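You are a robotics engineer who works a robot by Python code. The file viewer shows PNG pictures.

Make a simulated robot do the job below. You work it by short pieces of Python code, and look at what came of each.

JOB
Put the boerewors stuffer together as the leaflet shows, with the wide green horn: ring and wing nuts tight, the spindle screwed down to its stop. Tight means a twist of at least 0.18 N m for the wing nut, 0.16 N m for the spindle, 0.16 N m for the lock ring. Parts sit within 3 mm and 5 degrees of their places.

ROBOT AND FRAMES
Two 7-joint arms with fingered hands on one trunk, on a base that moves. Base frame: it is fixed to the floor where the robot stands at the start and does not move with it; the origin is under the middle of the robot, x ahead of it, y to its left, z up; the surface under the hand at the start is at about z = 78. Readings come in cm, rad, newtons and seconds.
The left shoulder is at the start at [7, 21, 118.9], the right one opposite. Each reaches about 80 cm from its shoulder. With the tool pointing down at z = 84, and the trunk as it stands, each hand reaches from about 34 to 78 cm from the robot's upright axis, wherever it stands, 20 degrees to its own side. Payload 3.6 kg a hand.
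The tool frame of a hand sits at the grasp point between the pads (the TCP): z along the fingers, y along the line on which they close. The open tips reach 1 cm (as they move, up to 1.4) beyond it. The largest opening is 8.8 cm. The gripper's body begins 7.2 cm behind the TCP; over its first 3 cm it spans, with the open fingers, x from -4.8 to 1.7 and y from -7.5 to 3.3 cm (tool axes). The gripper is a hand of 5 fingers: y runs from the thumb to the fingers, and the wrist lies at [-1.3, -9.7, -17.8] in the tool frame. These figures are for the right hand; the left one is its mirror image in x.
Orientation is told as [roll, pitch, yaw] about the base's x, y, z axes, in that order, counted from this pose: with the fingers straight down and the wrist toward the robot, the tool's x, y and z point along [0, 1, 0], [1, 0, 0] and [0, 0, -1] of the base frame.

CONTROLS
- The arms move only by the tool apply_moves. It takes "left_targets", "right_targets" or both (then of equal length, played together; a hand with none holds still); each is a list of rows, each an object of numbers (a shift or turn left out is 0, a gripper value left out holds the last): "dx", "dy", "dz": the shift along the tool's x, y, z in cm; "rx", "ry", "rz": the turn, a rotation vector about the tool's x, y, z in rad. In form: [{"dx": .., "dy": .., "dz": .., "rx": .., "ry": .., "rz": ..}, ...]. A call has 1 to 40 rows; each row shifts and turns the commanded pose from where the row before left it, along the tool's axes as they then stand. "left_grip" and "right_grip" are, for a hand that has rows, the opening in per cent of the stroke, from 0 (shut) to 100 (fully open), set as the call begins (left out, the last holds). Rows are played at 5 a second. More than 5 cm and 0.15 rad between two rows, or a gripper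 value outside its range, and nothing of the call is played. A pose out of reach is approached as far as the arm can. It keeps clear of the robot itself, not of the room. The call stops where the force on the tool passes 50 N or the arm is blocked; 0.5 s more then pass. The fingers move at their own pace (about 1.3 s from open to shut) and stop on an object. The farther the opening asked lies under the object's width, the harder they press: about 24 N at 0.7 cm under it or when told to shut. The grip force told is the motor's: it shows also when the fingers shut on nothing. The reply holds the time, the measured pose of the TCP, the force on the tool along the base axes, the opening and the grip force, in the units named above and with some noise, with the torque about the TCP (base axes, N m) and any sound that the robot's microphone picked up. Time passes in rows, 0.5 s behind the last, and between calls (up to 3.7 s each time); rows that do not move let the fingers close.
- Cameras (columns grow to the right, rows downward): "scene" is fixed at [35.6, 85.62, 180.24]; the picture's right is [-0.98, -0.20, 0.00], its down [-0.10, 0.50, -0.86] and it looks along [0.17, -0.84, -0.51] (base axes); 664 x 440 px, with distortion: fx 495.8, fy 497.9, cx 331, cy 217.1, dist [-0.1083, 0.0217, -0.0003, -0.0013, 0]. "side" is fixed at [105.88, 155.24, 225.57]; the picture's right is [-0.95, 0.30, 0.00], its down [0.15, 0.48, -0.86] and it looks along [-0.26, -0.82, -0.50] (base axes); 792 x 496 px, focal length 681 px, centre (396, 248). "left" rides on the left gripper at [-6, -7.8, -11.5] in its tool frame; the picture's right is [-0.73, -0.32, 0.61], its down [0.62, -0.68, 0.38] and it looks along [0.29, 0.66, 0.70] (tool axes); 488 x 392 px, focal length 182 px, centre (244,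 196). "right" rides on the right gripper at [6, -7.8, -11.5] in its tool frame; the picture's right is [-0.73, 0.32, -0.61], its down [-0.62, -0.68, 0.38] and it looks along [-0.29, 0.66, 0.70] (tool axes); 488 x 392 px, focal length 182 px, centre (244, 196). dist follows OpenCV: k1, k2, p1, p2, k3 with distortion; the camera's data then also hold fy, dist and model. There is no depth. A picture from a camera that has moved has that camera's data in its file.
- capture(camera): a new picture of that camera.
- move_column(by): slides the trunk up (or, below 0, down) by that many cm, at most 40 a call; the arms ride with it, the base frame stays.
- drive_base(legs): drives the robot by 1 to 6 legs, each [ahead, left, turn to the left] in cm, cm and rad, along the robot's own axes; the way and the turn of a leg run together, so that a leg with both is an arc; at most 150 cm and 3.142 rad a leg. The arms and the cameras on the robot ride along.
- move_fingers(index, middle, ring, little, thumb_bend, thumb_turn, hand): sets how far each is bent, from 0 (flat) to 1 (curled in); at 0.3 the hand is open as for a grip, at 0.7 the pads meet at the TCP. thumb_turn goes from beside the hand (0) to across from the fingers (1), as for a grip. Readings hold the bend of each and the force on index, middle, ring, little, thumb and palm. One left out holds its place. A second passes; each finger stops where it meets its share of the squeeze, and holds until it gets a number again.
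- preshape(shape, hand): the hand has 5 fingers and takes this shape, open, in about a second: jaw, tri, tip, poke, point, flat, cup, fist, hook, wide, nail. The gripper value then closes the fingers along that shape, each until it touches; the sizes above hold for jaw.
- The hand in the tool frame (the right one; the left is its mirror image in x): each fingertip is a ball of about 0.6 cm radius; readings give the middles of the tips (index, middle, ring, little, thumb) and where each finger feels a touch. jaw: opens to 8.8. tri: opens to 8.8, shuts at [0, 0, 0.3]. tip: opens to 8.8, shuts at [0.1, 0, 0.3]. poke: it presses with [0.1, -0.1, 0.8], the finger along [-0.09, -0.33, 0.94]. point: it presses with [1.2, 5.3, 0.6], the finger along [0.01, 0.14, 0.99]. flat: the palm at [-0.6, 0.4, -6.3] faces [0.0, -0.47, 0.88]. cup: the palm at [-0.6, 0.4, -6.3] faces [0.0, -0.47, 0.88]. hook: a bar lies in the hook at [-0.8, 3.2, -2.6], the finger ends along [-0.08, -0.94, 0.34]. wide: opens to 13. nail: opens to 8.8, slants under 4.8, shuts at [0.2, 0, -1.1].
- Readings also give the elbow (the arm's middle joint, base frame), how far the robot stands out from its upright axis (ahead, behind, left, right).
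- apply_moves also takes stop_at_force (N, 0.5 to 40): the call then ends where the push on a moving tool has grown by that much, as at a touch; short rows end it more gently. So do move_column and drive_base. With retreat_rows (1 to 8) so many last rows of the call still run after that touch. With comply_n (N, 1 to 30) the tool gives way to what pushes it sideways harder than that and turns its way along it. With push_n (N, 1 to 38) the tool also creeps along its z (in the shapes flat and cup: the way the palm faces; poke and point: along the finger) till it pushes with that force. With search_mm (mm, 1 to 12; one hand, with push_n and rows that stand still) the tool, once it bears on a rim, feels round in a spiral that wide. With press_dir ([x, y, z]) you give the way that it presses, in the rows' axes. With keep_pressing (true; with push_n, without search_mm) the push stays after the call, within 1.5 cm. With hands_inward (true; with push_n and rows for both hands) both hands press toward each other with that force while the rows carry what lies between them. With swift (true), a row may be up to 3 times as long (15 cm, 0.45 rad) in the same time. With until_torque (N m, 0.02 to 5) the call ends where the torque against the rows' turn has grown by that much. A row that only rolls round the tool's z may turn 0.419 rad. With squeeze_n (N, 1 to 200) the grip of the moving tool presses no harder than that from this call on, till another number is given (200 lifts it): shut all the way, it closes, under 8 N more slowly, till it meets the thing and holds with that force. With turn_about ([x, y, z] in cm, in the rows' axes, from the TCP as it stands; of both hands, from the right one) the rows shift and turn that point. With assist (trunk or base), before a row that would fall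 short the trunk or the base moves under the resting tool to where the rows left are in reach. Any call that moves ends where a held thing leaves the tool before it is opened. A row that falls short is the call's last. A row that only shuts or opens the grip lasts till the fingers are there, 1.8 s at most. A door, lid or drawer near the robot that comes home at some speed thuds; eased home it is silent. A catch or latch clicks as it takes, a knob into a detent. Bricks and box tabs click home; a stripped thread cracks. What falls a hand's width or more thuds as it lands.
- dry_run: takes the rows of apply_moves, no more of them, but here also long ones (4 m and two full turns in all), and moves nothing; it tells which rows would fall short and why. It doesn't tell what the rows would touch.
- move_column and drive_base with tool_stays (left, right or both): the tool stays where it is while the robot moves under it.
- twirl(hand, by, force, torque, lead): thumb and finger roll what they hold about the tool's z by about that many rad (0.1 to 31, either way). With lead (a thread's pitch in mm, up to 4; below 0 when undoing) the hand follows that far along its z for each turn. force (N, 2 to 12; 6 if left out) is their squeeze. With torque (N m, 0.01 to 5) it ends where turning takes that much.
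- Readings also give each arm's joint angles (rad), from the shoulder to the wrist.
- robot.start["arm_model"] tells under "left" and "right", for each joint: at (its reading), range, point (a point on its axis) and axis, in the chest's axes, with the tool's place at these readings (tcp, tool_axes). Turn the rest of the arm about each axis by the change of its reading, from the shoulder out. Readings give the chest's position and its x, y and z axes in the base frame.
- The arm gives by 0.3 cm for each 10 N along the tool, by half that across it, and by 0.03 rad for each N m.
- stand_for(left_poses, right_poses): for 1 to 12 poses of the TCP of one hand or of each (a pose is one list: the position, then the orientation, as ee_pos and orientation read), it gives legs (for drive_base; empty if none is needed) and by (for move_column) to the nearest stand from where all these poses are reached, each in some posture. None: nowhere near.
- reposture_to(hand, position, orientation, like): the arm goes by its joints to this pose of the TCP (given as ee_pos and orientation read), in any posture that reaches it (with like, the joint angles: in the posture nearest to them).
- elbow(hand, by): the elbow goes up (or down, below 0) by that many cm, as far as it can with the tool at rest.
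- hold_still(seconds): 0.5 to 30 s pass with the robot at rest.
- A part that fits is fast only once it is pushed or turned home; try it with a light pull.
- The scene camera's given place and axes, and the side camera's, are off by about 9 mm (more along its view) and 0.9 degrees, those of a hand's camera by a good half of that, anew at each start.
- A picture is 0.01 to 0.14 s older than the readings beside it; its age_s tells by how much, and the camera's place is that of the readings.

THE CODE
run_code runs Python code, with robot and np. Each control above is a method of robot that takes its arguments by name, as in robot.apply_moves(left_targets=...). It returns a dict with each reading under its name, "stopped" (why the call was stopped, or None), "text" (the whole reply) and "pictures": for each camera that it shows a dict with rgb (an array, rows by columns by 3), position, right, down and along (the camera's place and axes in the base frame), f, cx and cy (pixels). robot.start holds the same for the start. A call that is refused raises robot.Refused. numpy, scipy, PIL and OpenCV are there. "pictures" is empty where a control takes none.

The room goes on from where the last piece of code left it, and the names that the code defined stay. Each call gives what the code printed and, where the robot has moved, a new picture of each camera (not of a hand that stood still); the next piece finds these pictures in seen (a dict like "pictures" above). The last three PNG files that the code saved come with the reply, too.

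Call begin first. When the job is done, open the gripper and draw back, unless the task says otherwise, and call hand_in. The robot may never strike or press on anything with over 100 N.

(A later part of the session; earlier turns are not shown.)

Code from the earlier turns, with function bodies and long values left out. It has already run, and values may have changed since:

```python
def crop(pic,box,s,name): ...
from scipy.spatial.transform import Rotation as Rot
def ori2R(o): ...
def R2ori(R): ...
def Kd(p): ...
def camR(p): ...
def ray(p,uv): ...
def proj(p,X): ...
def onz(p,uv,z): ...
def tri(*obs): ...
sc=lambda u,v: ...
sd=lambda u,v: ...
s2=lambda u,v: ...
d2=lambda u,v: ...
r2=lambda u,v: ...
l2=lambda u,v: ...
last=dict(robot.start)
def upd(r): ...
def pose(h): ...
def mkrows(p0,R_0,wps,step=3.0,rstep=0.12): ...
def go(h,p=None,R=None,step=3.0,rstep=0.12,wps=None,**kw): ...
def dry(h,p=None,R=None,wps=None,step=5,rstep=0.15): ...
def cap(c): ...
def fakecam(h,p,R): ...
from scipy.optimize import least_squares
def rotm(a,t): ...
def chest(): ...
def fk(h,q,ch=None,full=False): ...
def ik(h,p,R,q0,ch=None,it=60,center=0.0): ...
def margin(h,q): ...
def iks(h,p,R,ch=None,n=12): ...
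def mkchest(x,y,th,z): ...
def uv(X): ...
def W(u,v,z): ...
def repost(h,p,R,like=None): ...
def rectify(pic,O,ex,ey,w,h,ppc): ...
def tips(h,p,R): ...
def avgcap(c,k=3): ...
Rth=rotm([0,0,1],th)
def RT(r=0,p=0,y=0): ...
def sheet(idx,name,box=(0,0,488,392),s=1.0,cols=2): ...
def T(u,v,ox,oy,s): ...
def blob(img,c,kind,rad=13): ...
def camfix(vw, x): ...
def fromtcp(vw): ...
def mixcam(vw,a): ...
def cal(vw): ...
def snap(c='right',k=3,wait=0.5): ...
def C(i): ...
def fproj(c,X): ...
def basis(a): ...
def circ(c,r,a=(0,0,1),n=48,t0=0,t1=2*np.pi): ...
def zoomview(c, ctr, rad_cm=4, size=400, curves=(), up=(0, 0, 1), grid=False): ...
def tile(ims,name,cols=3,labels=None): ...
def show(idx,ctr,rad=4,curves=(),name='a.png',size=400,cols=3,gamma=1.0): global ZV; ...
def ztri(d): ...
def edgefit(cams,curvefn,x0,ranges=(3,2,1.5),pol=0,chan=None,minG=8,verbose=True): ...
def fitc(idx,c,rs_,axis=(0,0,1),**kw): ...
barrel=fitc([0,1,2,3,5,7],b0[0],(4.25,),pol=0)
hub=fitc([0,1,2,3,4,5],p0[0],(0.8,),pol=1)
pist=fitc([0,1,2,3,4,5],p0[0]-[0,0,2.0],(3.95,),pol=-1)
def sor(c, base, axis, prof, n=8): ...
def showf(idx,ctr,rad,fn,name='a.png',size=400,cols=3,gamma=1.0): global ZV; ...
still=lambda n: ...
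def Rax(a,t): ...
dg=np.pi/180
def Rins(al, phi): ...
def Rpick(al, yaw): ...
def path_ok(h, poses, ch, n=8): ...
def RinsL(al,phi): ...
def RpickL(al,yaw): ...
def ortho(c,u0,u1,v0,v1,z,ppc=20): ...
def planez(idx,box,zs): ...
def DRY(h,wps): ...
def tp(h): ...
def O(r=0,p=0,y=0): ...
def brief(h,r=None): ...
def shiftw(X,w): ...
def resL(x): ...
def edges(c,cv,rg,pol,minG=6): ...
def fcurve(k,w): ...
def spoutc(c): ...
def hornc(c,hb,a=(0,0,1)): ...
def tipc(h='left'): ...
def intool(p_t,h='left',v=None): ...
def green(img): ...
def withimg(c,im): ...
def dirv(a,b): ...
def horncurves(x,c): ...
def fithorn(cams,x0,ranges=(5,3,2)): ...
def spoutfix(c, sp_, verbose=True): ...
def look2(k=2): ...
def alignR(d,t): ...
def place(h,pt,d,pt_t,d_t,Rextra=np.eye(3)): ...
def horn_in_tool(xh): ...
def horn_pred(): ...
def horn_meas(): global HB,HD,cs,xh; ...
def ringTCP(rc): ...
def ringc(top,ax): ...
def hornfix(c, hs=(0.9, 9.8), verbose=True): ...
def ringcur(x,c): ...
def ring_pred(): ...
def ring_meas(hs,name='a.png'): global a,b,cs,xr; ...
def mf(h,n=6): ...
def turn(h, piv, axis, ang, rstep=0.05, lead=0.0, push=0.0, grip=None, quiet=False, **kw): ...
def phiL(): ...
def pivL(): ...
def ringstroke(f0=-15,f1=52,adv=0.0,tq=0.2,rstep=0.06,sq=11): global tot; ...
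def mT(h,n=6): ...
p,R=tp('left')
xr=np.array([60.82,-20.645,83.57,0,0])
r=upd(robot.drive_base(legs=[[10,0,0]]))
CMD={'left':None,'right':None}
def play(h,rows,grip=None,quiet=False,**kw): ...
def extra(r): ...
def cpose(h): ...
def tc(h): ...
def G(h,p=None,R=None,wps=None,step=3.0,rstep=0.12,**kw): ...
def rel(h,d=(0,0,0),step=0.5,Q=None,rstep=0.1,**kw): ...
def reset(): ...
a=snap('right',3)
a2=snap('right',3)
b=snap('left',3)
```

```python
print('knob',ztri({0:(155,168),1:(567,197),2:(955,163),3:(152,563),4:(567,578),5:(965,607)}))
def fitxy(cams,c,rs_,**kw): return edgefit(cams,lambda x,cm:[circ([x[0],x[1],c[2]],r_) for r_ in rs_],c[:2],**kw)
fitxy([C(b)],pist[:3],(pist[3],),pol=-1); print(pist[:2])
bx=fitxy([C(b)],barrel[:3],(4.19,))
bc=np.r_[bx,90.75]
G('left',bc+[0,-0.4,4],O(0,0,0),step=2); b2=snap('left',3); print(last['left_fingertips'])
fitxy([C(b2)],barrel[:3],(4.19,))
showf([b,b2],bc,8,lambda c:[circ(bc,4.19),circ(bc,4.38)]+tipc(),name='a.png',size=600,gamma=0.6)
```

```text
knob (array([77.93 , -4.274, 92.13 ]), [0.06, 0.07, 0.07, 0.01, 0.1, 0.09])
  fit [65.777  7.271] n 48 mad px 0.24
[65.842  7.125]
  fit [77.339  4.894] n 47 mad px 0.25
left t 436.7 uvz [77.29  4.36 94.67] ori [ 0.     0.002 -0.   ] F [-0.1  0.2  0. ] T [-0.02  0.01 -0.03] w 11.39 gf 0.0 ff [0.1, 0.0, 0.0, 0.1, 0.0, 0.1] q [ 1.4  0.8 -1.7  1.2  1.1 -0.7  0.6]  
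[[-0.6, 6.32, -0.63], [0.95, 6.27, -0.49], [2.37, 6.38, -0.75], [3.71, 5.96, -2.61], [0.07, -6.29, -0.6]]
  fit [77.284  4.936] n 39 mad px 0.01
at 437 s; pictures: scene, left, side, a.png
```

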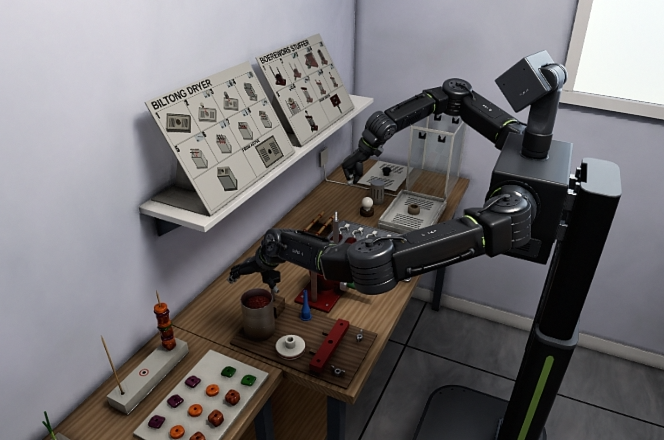

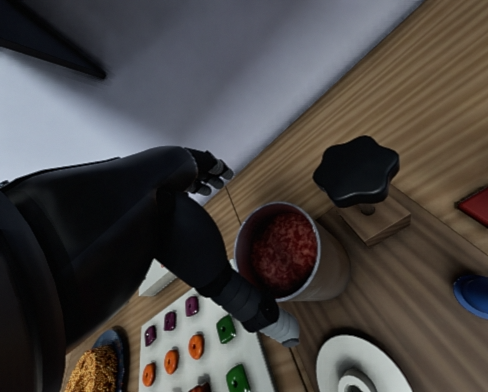

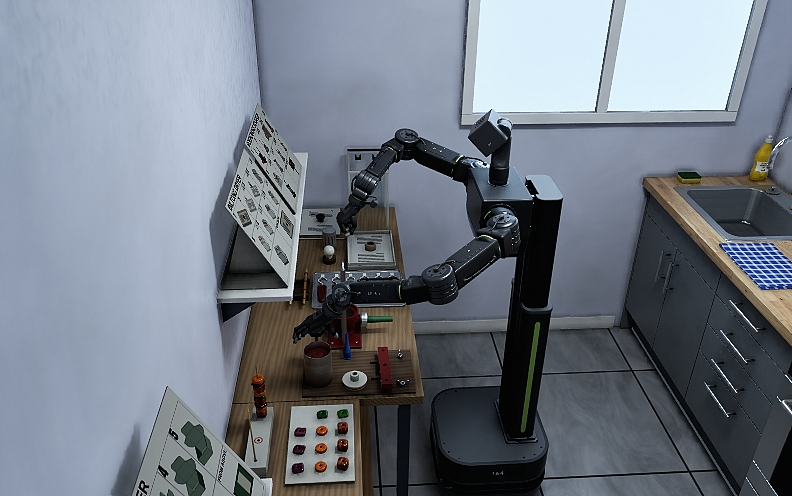

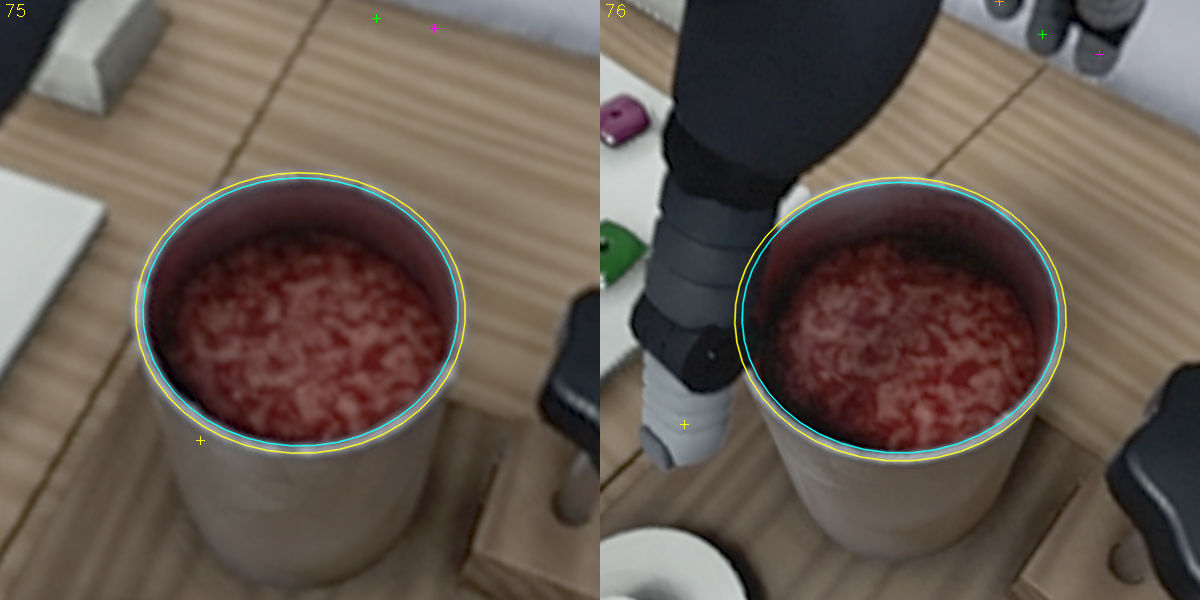

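```python
G('left',(77.3,4.52,89.0),None,step=0.5,stop_at_force=3)
play('left',still(7),grip=0,squeeze_n=8); print(last['left_fingertips'],last.get('left_touch'))
play('left',still(4),grip=0,squeeze_n=24); print(last['left_fingertips'],last.get('left_touch'))
b=snap('left',3,0)
showf([b],bc-[0,0,3],9,lambda c:[circ(bc,4.2),circ(bc-[0,0,11.85],4.4)]+tipc(),name='a.png',size=700,gamma=0.6)
```

```text
left t 440.1 uvz [77.25  4.43 88.9 ] ori [0. 0. 0.] F [-0.1 -0.1 -0.3] T [ 0.02 -0.04  0.01] w 11.39 gf 0.1 ff [0.1, 0.0, 0.1, 0.0, 0.0, 0.1] q [ 1.3  0.8 -1.7  1.1  1.1 -0.6  0.6]  
left t 442.9 uvz [77.24  4.4  88.94] ori [-0.    -0.002 -0.   ] F [-1.3  0.3  1.7] T [ 0.03 -0.08  0.04] w 9.16 gf 8.0 ff [4.4, 3.9, 1.0, 0.0, 11.3, 0.0] q [ 1.3  0.8 -1.7  1.1  1.1 -0.6  0.6]  
[[-0.59, 5.1, 0.14], [0.85, 4.7, 0.32], [2.3, 4.44, -0.08], [3.57, 4.92, -1.65], [-0.07, -4.92, 0.16]] [[-0.53, 4.28, -1.78], [0.87, 4.26, 0.32], [2.12, 4.21, 0.01], None, [-0.03, -4.14, -1.93]]
left t 443.8 uvz [77.13  4.5  88.94] ori [0.002 0.    0.001] F [-3.  -0.5  3.5] T [ 0.02 -0.04  0.  ] w 8.16 gf 24.1 ff [15.6, 11.2, 4.6, 0.0, 35.8, 0.1] q [ 1.3  0.8 -1.7  1.1  1.1 -0.6  0.6]  
[[-0.54, 4.89, 0.13], [0.9, 4.84, 0.31], [2.3, 4.44, -0.08], [3.57, 4.92, -1.65], [-0.1, -4.52, 0.23]] [[-0.55, 4.4, -1.81], [0.95, 4.45, 0.34], [2.2, 4.2, 0.01], None, [-0.08, -4.18, -1.85]]
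at 444 s; pictures: scene, left, side, a.png
```

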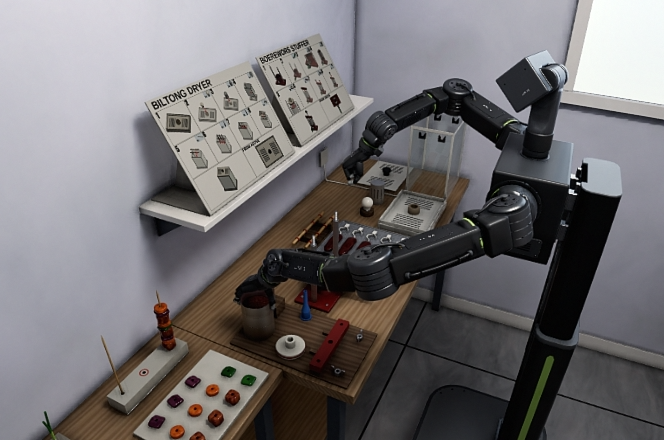

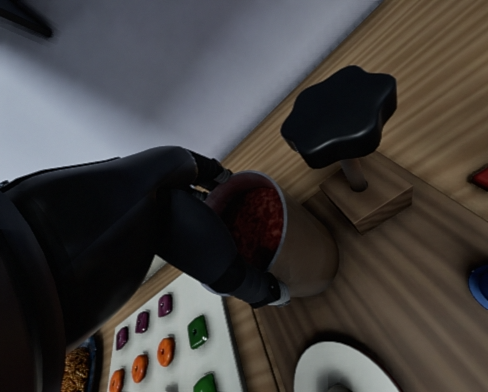

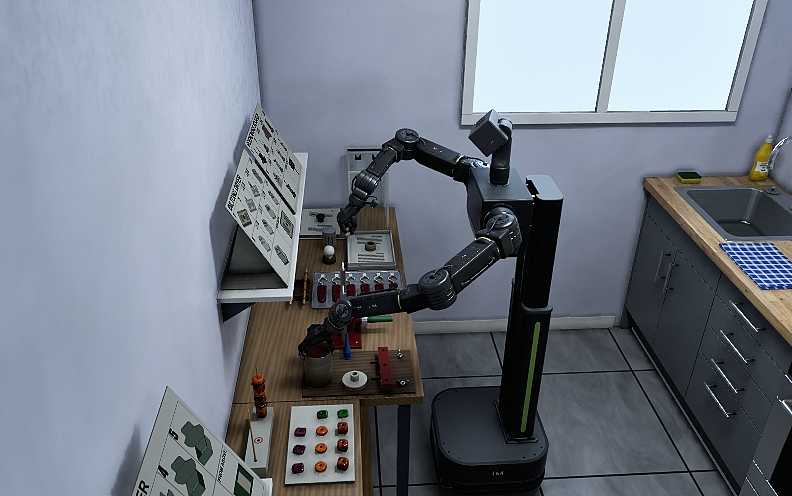

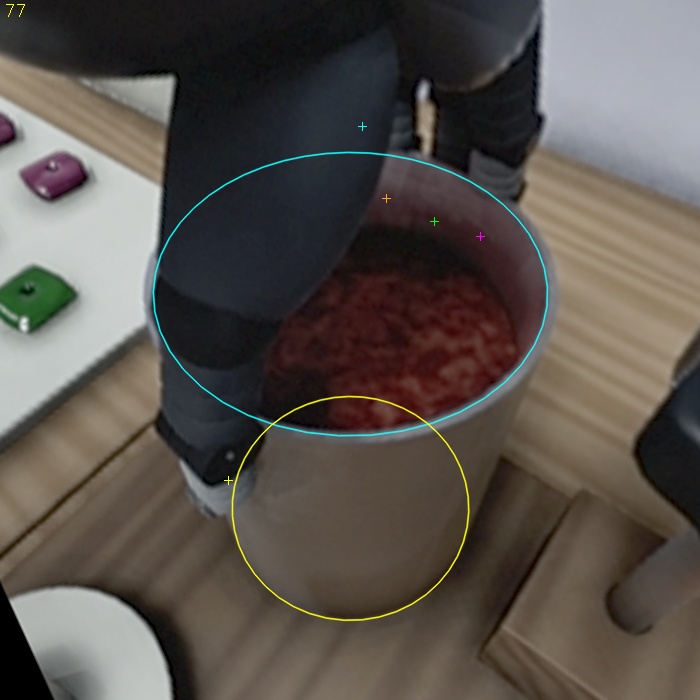

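```python
rel('left',(0,0,1.5),step=0.3); mf('left',5); print(last['left_fingertips'],last.get('left_touch'))
b=snap('left',3,0); p,R=tp('left')
def barcur(x,c,full=True):
    top=x[:3]; ax=np.array([x[3],x[4],1.]); ax/=np.linalg.norm(ax)
    return [circ(top,4.2,ax,n=70),circ(top,4.4,ax,n=70),circ(top-11.85*ax,4.4,ax,n=70)]+sor(c,top,ax,[(-0.5,4.4),(-11.5,4.4)],n=20)
xb=np.r_[bc+[0.1,0,1.45],0,0]
showf([b],xb[:3]-[0,0,3],9,lambda c:barcur(xb,c),name='a.png',size=700,gamma=0.6)
```

```text
left t 446.0 uvz [77.18  4.37 90.42] ori [-0.002  0.002 -0.   ] F [ 0.5  0.7 -8. ] T [-0.04 -0.01  0.03] w 8.35 gf 24.2 ff [16.7, 12.3, 5.4, 0.0, 34.6, 0.0] q [ 1.3  0.8 -1.6  1.2  1.1 -0.7  0.6]  
   mean F [-0.17  0.29 -8.32] uvz [77.18  4.36 90.42] T [-0.03  0.01  0.  ]
[[-0.51, 5.07, -0.05], [0.85, 4.92, 0.32], [2.33, 4.66, -0.02], [3.57, 4.92, -1.65], [-0.01, -4.75, 0.19]] [[-0.46, 4.52, -1.71], [0.9, 4.61, 0.3], [2.16, 4.28, -0.02], None, [-0.01, -3.99, -1.77]]
at 447 s; pictures: scene, left, side, a.png
```

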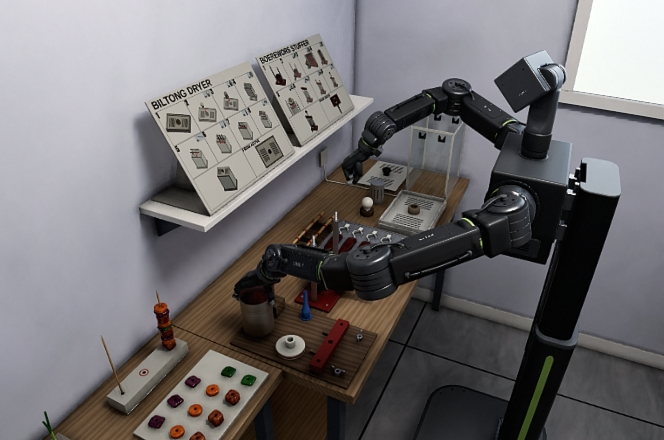

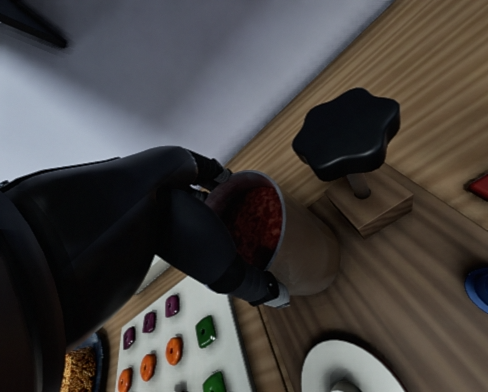

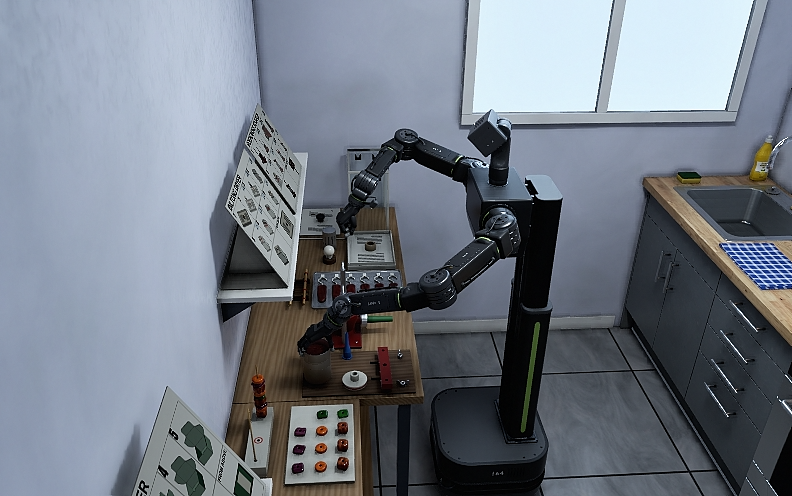

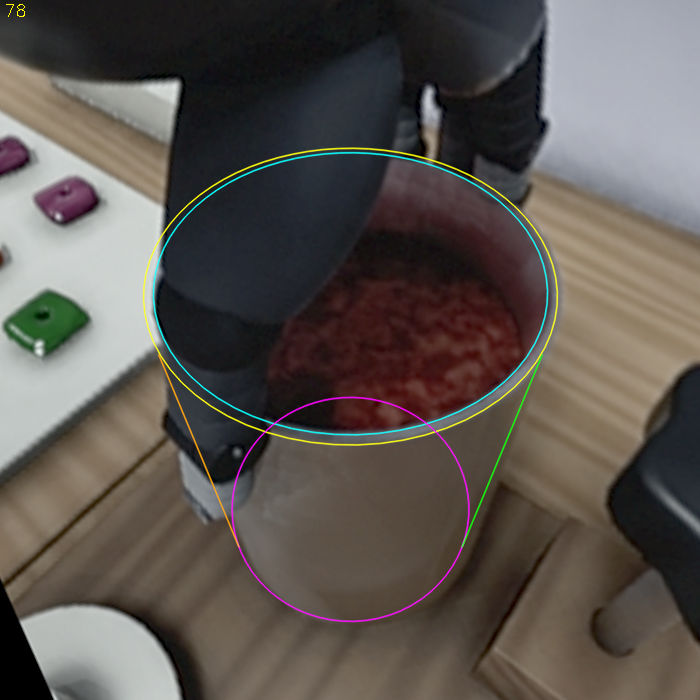

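```python
G('right',wps=[((66,-43,102),O(0,0.1,0.45)),((69,-42,91),O(0,0,0.6))],quiet=True)
G('left',wps=[((77.0,4.5,96),None),((75,4.5,102),None),((57,3,102),None),((57,-21.0,102),None),((68.75,-21.05,102),None),((68.75,-21.05,99.3),None)],step=1.6,stop_at_force=None) if False else None
G('left',wps=[((77.0,4.5,96),None),((75,4.5,102),None),((57,3,102),None),((57,-21.0,102),None)],step=1.8)
G('left',wps=[((68.75,-21.05,101.5),None),((68.75,-21.05,99.3),None)],step=0.6,stop_at_force=5)
a=snap('right',3); b=snap('left',3,0); print(last['left_fingertips'],last.get('left_touch'))
p,R=tp('left'); xb=np.r_[p+[0.2,0.5,1.75],0,0]
CUP=np.array([68.958,-20.683,87.63])
def cupcur(c): return [circ(CUP,5.186,n=70)]
showf([a,b],CUP+[0,0,4],9,lambda c:barcur(xb,c)[1:]+cupcur(c),name='a.png',size=700,gamma=0.6)
```

```text
left t 456.6 uvz [ 56.98 -21.29 102.  ] ori [0.    0.002 0.001] F [-0.3  0.1 -8.2] T [-0.02 -0.   -0.02] w 8.38 gf 24.2 ff [16.9, 11.3, 5.9, 0.0, 33.5, 0.1] q [ 1.8  0.5 -2.   2.2  0.9 -1.3  1.8]  
left t 463.5 uvz [ 68.83 -21.04  99.27] ori [ 0.     0.002 -0.   ] F [ 0.2 -0.1 -7.8] T [0.02 0.04 0.02] w 8.38 gf 24.4 ff [17.7, 11.9, 4.7, 0.0, 33.5, 0.0] q [ 1.7  0.4 -2.   1.7  0.9 -1.   1.6]  
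[[-0.52, 4.98, 0.09], [0.84, 4.86, 0.4], [2.31, 4.61, 0.11], [3.57, 4.92, -1.65], [-0.02, -4.63, 0.19]] [[-0.48, 4.55, -1.63], [0.78, 4.62, 0.38], [2.14, 4.33, 0.13], None, [-0.05, -4.07, -1.7]]
at 464 s; pictures: scene, right, left, side, a.png
```

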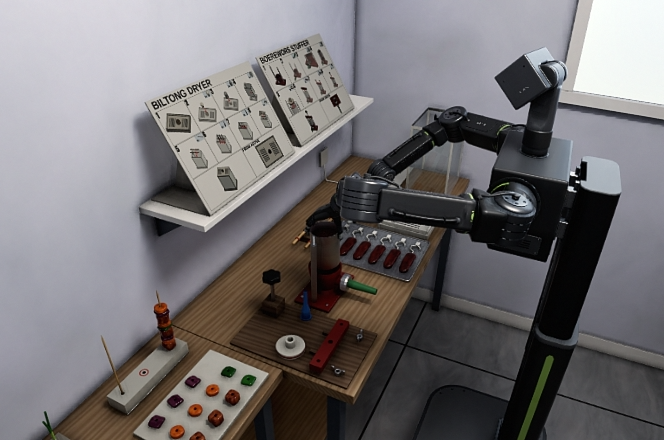

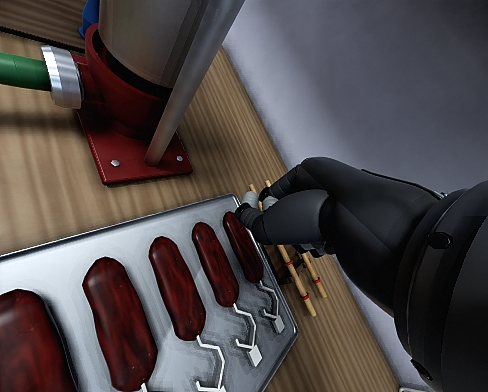

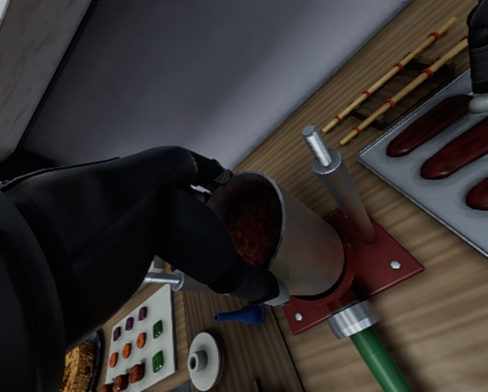

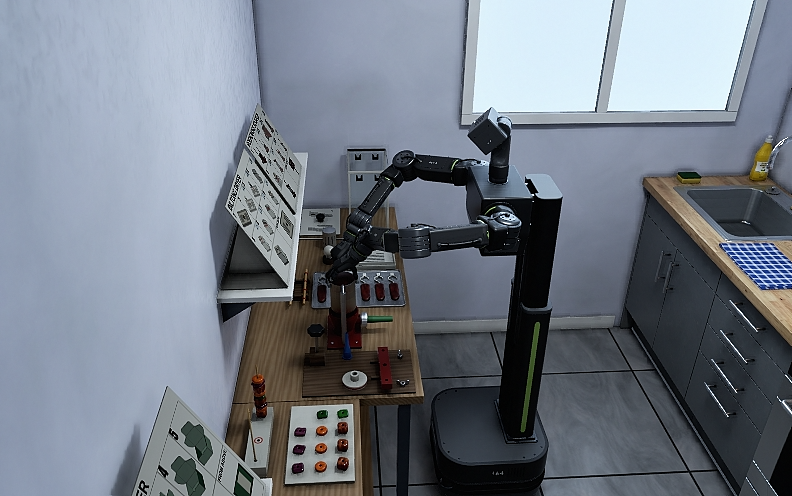

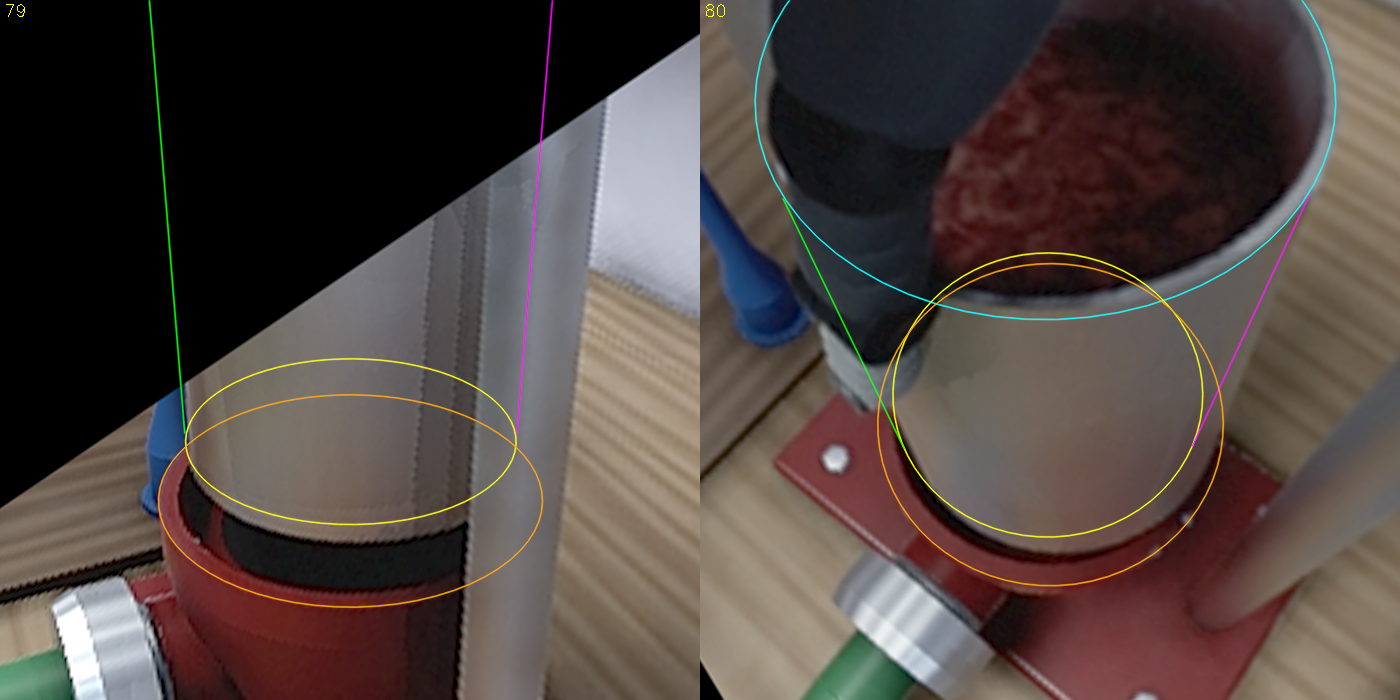

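```python
def arc(c,ctr,r,ax=(0,0,1),half=70,n=30,far=False):
    e1,e2,a_=basis(ax); d=c['position']-np.array(ctr); t=np.arctan2(d@e2,d@e1)+(np.pi if far else 0)
    return circ(ctr,r,ax,n,t-half*dg,t+half*dg)
SCR={'FL':np.array([64.735,-13.167,79.4]),'FR':np.array([64.673,-28.12,79.4]),'BL':np.array([73.2,-13.2,79.4]),'BR':np.array([73.15,-28.15,79.4])}
def screwfix(c,keys=('FL','FR','BR','BL'),verbose=True):
    # shift the camera sideways so that the base screws meet the picture
    obs_=[]
    for k in keys:
        q=fproj(c,SCR[k])[0]
        if not(8<q[0]<480 and 8<q[1]<384): continue
        b_,ar=blob(c['rgb'],q,'F'); sc_=c['f']/((SCR[k]-c['position'])@c['along'])
        if np.linalg.norm(b_-q)<4 and 0.15<ar/sc_**2<1.5: obs_.append((k,b_))
    if not obs_: print('no screws'); return c
    def rs(x):
        q=dict(c); q['position']=c['position']+x
        return np.r_[np.concatenate([fproj(q,SCR[k])[0]-b_ for k,b_ in obs_]),x*2.0]
    s=least_squares(rs,np.zeros(3),loss='soft_l1',f_scale=0.7); q=dict(c); q['position']=c['position']+s.x; q['fix']=s.x
    if verbose: print('  cam fix',s.x.round(2),[k for k,_ in obs_],s.fun[:-3].round(1))
    return q
cs=[screwfix(C(a),('FR','BR')),screwfix(C(b),('FL','FR'))]
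def barcur2(x,c):
    bot=x[:3]; ax=np.array([x[3],x[4],1.]); ax/=np.linalg.norm(ax)
    if c['h']=='right': return [arc(c,bot,4.4,ax,half=45)]+sor(c,bot,ax,[(0.3,4.4),(3,4.4)],n=10)
    return [arc(c,bot,4.4,ax,half=75),arc(c,bot+11.85*ax,4.2,ax,half=120,n=50)]+sor(c,bot,ax,[(0.3,4.4),(10,4.4)],n=20)
xb=edgefit(cs,barcur2,[69.0,-21.1,89.1,0,0.05],ranges=(4,3,2),minG=8)
showf(cs,CUP+[0,0,3],8,lambda c:barcur2(xb,c)+cupcur(c),name='a.png',size=700,gamma=0.6)
```

```text
cam fix [ 0.03 -0.01  0.1 ] ['FR', 'BR'] [-0.1 -0.   0.2  0. ]
  cam fix [ 0.01 -0.03 -0.06] ['FL', 'FR'] [ 0.1  0.1 -0.1 -0.1]
  fit [ 68.98  -21.141  89.039   0.015   0.05 ] n 116 mad px 0.05
at 464 s; pictures: a.png
```

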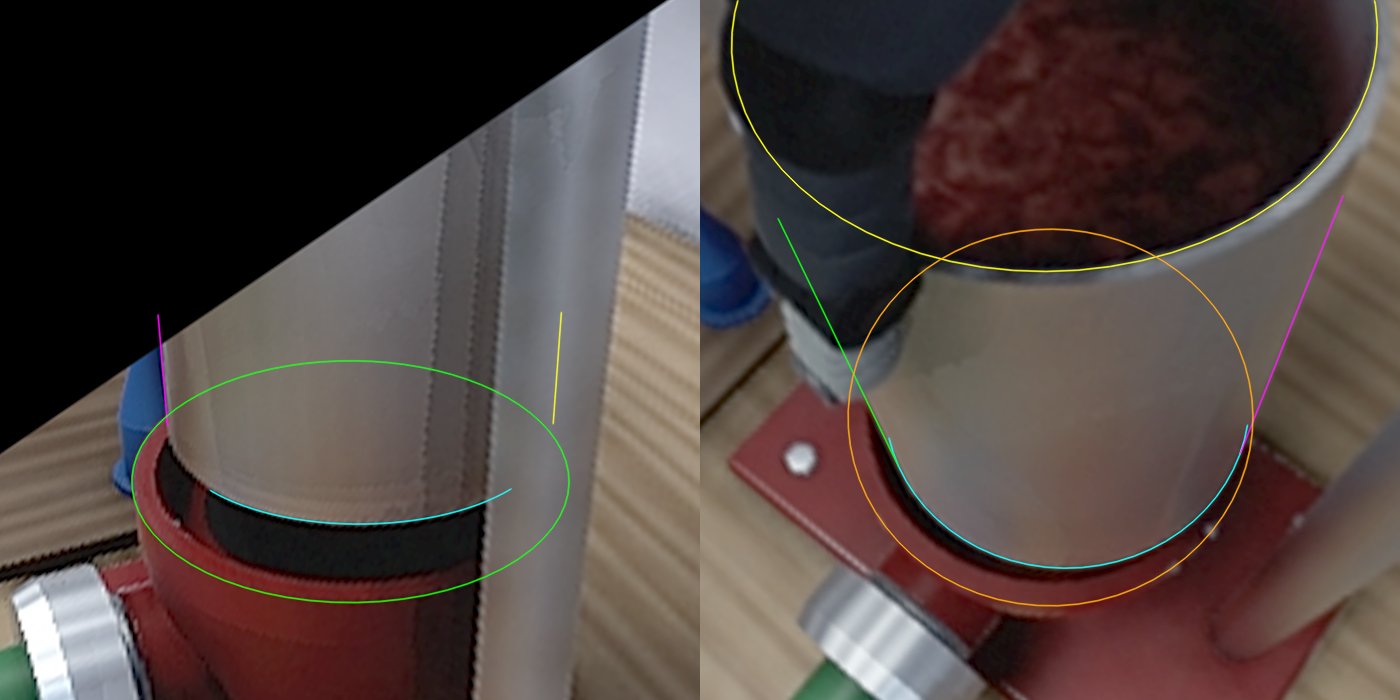

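```python
def placec(h,pt,d,pt_t,d_t,Rextra=np.eye(3)):
    # like place, but as a change to the commanded pose
    p,R=tp(h); pc_,Rc_=tc(h); d=np.array(d,float)/np.linalg.norm(d); Q=Rextra@alignR(d,np.array(d_t,float)); pn=np.array(pt_t)+Q@(p-pt)
    return pc_+(pn-p),Q@Rc_
pt,Rt=placec('left',xb[:3],(xb[3],xb[4],1),CUP+[0,0,0.5],(0,0,1))
G('left',pt,Rt,step=0.3,rstep=0.015,stop_at_force=5)
a=snap('right',3); b=snap('left',3,0)
cs=[screwfix(C(a),('FR','BR')),screwfix(C(b),('FL','FR'))]
xb=edgefit(cs,barcur2,np.r_[CUP+[0,0,0.5],0,0.0],ranges=(3,2,1.5),minG=8)
showf(cs,CUP+[0,0,3],8,lambda c:barcur2(xb,c)+cupcur(c),name='a.png',size=600,gamma=0.6)
err=xb[:2]-CUP[:2]; print(err)
if np.abs(err).max()<0.2:
    p,R=tc('left'); G('left',wps=[(p-np.r_[err,0.15],None),(p-np.r_[err,2.2],None)],step=0.15,stop_at_force=5); mf('left')
```

```text
left t 465.3 uvz [ 68.62 -21.04  98.36] ori [ 0.048 -0.012 -0.002] F [-0.2 -0.7 -7.5] T [-0.01  0.01 -0.02] w 8.37 gf 24.2 ff [17.2, 11.8, 4.7, 0.0, 33.6, 0.0] q [ 1.7  0.4 -2.1  1.7  0.9 -1.1  1.6]  
  cam fix [0.03 0.   0.1 ] ['FR', 'BR'] [-0.1 -0.1  0.2  0. ]
  cam fix [ 0.12  0.   -0.05] ['FL', 'FR'] [ 0.2  0.1 -0.1 -0.1]
  fit [ 68.999 -20.679  88.158  -0.002   0.001] n 116 mad px 0.2
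[0.041 0.004]
left t 469.3 uvz [ 68.46 -21.25  96.88] ori [ 0.048 -0.014 -0.001] F [-0.4  0.2 -5.4] T [-0.03 -0.04 -0.01] w 8.37 gf 24.1 ff [17.3, 11.7, 4.7, 0.0, 34.0, 0.1] q [ 1.7  0.4 -2.1  1.7  0.9 -1.1  1.6] STOP stopped in row 15 (left hand): the force on the tool changed by as much as was asked; the commanded pose now lies on the row's line, as far along as the tool got
   mean F [-0.33  0.05 -6.19] uvz [ 68.51 -21.28  96.89] T [-0.01  0.03  0.01]
at 471 s; pictures: scene, left, side, a.png
```

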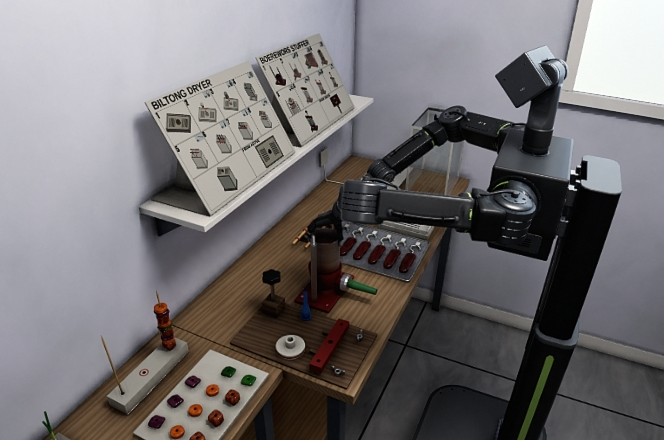

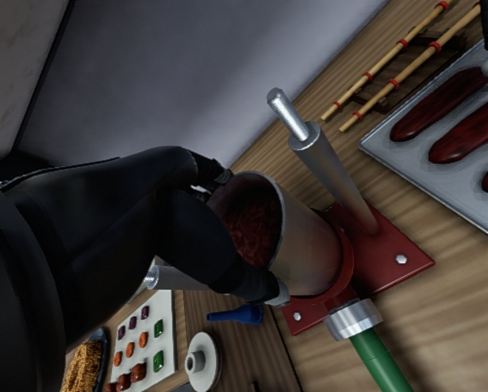

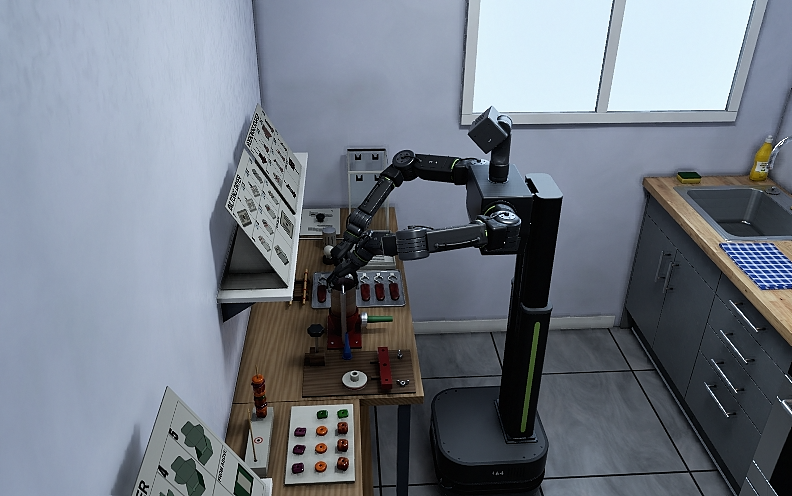

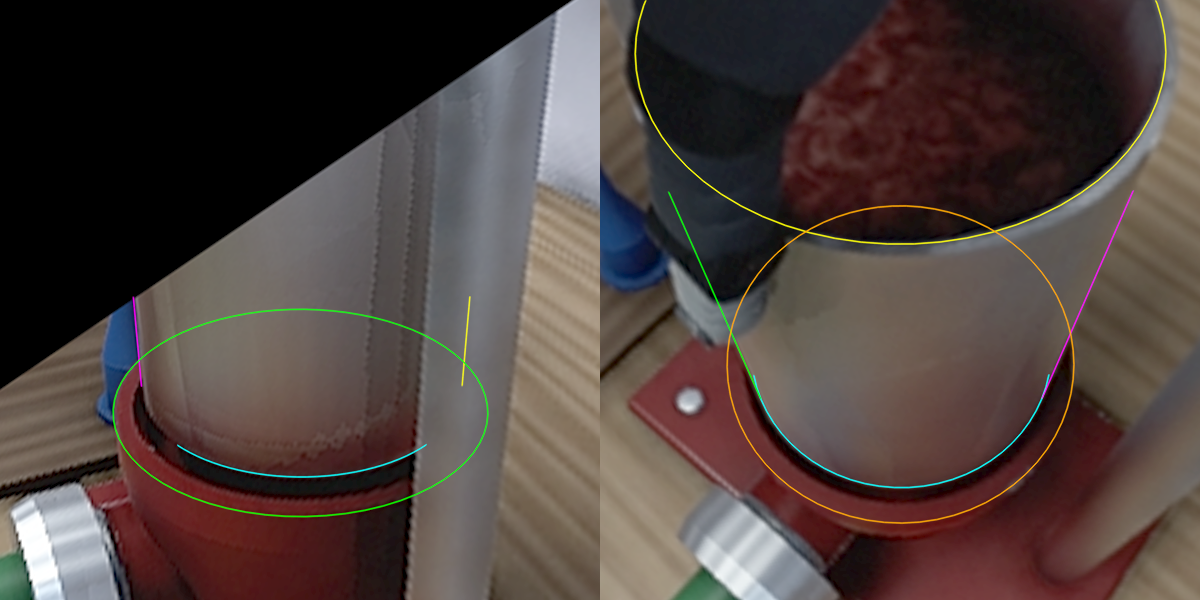

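```python
for k in range(5):
    rel('left',(0,0,-0.12),step=0.06,quiet=True); f=mf('left',3)
    if f[2]>3: break
play('left',still(2),grip=0,squeeze_n=6,quiet=True)
play('left',still(5),grip=90)
rel('left',(0,0,7),step=0.8,stop_at_force=4)
G('left',(64,-16,110),O(0,0,0))
b=snap('left',3)
G('right',(66,-38,104),O(0,0,0.4)); a=snap('right',3)
cs=[screwfix(C(a)),screwfix(C(b))]
bt=edgefit(cs,lambda x,c:[circ(x[:3],4.2,n=70)],np.r_[CUP[:2],98.3],ranges=(3,2,1.5),pol=1)
showf(cs,CUP+[0,0,6],9,lambda c:[circ(bt,4.2,n=70)]+cupcur(c)+sor(c,CUP,(0,0,1),[(0,4.4),(10.6,4.4)]),name='a.png',size=600,gamma=0.6)
```

```text
mean F [-0.78 -0.25 -4.41] uvz [ 68.51 -21.29  96.88] T [-0.01 -0.   -0.01]
   mean F [ 0.8  -1.73 -1.19] uvz [ 68.51 -21.26  96.87] T [ 0.01 -0.03  0.03]
   mean F [ 1.25 -1.87  1.06] uvz [ 68.5  -21.26  96.86] T [0.04 0.02 0.02]
   mean F [ 1.81 -1.86  5.39] uvz [ 68.5  -21.26  96.84] T [ 0.02 -0.03  0.01]
left t 479.6 uvz [ 68.62 -21.28  96.93] ori [ 0.051 -0.014 -0.001] F [ 0.   0.3 -0.2] T [ 0.03 -0.02  0.  ] w 11.57 gf 0.1 ff [0.1, 0.0, 0.0, 0.0, 0.0, 0.0] q [ 1.7  0.4 -2.1  1.7  0.9 -1.1  1.6]  
left t 483.1 uvz [ 68.56 -21.16 103.55] ori [ 0.05  -0.013 -0.001] F [0.4 0.4 0.1] T [ 0.   -0.01 -0.04] w 11.57 gf 0.1 ff [0.0, 0.0, 0.0, 0.0, 0.0, 0.1] q [ 1.8  0.4 -2.   1.7  1.  -1.1  1.5]  
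left t 484.4 uvz [ 64.16 -15.83 110.04] ori [ 0.004  0.001 -0.002] F [0.2 0.1 0.6] T [0.03 0.01 0.  ] w 11.57 gf 0.1 ff [0.0, 0.0, 0.0, 0.0, 0.1, 0.0] q [ 1.9  0.7 -1.9  2.   1.1 -1.2  1.4]  
right t 486.5 uvz [ 66.13 -37.71 103.94] ori [ 0.    -0.004  0.399] F [0.9 0.1 0.4] T [0.01 0.02 0.02] w 0.0 gf 0.1 ff [0.0, 0.0, 0.0, 0.0, 0.0, 0.1] q [ 1.7  0.7 -1.9  1.9  1.1 -0.9  1. ]  
  cam fix [ 0.11 -0.01  0.07] ['FL', 'FR', 'BR'] [-0.   0.1 -0.1 -0.   0.3 -0.1]
  cam fix [0.15 0.11 0.03] ['FL', 'FR', 'BR', 'BL'] [ 0.3  0.1  0.   0.1 -0.5 -0.1 -0.1 -0.1]
  fit [ 68.944 -20.721  98.446] n 140 mad px 0.25
at 487 s; pictures: scene, right, left, side, a.png
```

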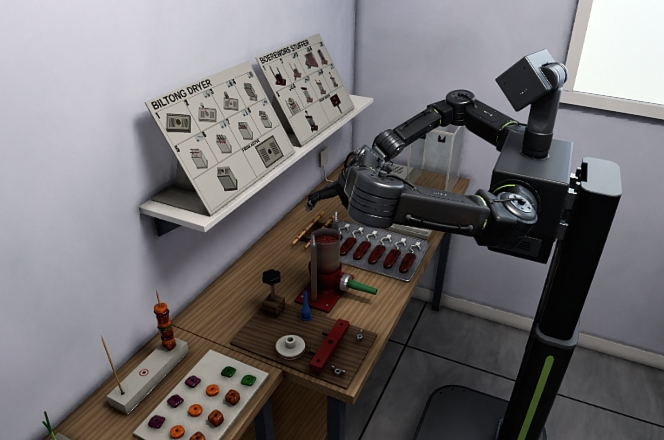

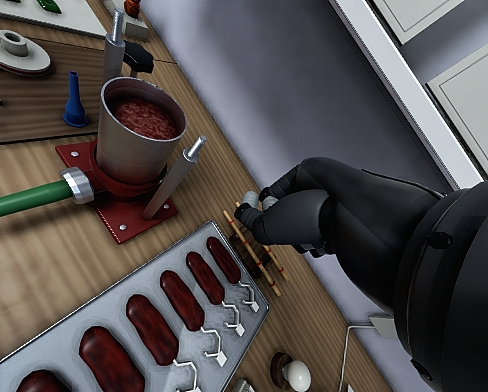

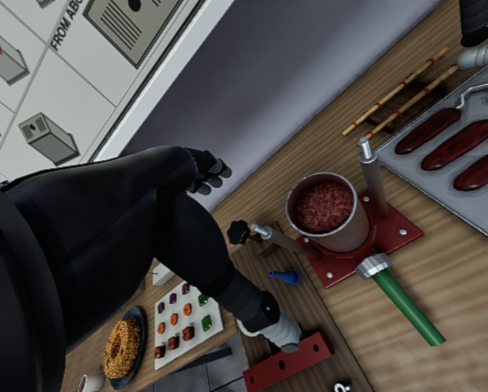

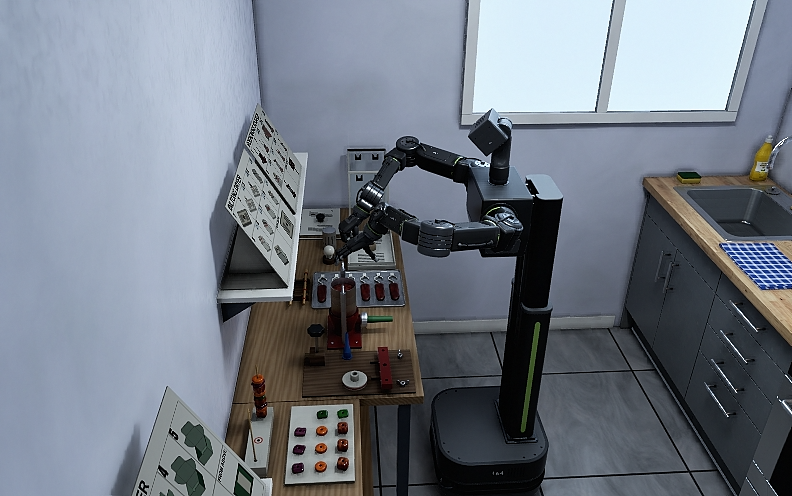

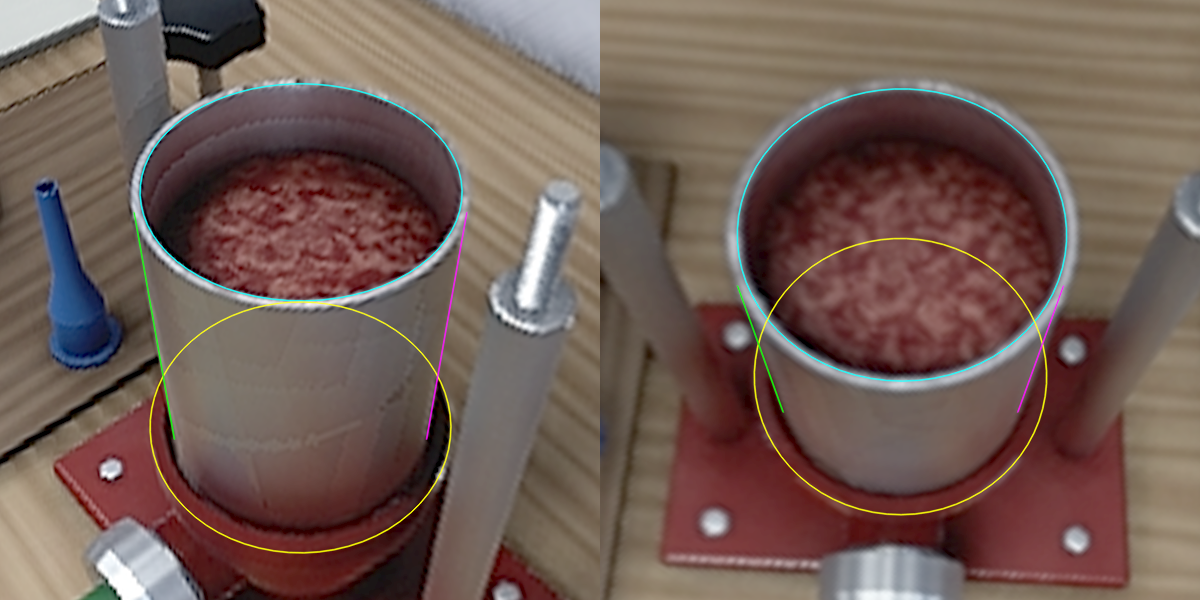

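```python
G('left',(62,4,104),O(0,0,0))
upd(robot.preshape(shape='tri',hand='left'))
G('left',(65.8,7.2,88),O(0,0,0),grip=50); b=snap('left',3)
px=fitxy([C(b)],pist[:3],(pist[3],),pol=-1); hx=fitxy([C(b)],hub[:3],(hub[3],),pol=1)
print(tc('left')[0],tp('left')[0])
showf([b],np.r_[px,82],7,lambda c:[circ(np.r_[px,pist[2]],pist[3]),circ(np.r_[hx,hub[2]],hub[3])]+tipc(),name='a.png',size=600,gamma=0.7)
```

```text
left t 489.8 uvz [ 62.08   4.01 104.16] ori [ 0.006  0.001 -0.003] F [ 1.  -0.1 -0.1] T [0.02 0.01 0.01] w 11.57 gf 0.0 ff [0.1, 0.0, 0.0, 0.1, 0.1, 0.1] q [ 1.9  1.3 -2.1  2.1  1.  -0.9  1. ]  
left t 492.6 uvz [65.84  7.36 87.97] ori [ 0.006  0.004 -0.003] F [-0.1 -0.8 -0.5] T [-0.01  0.01  0.02] w 4.37 gf 0.0 ff [0.0, 0.0, 0.1, 0.1, 0.0, 0.0] q [ 1.5  1.1 -2.1  1.6  0.7 -0.5  1.2]  
  fit [65.768  7.321] n 44 mad px 0.24
  fit [65.784  7.346] n 48 mad px 0.24
[65.8  7.2 88. ] [65.848  7.359 87.99 ]
at 493 s; pictures: scene, left, side, a.png
```

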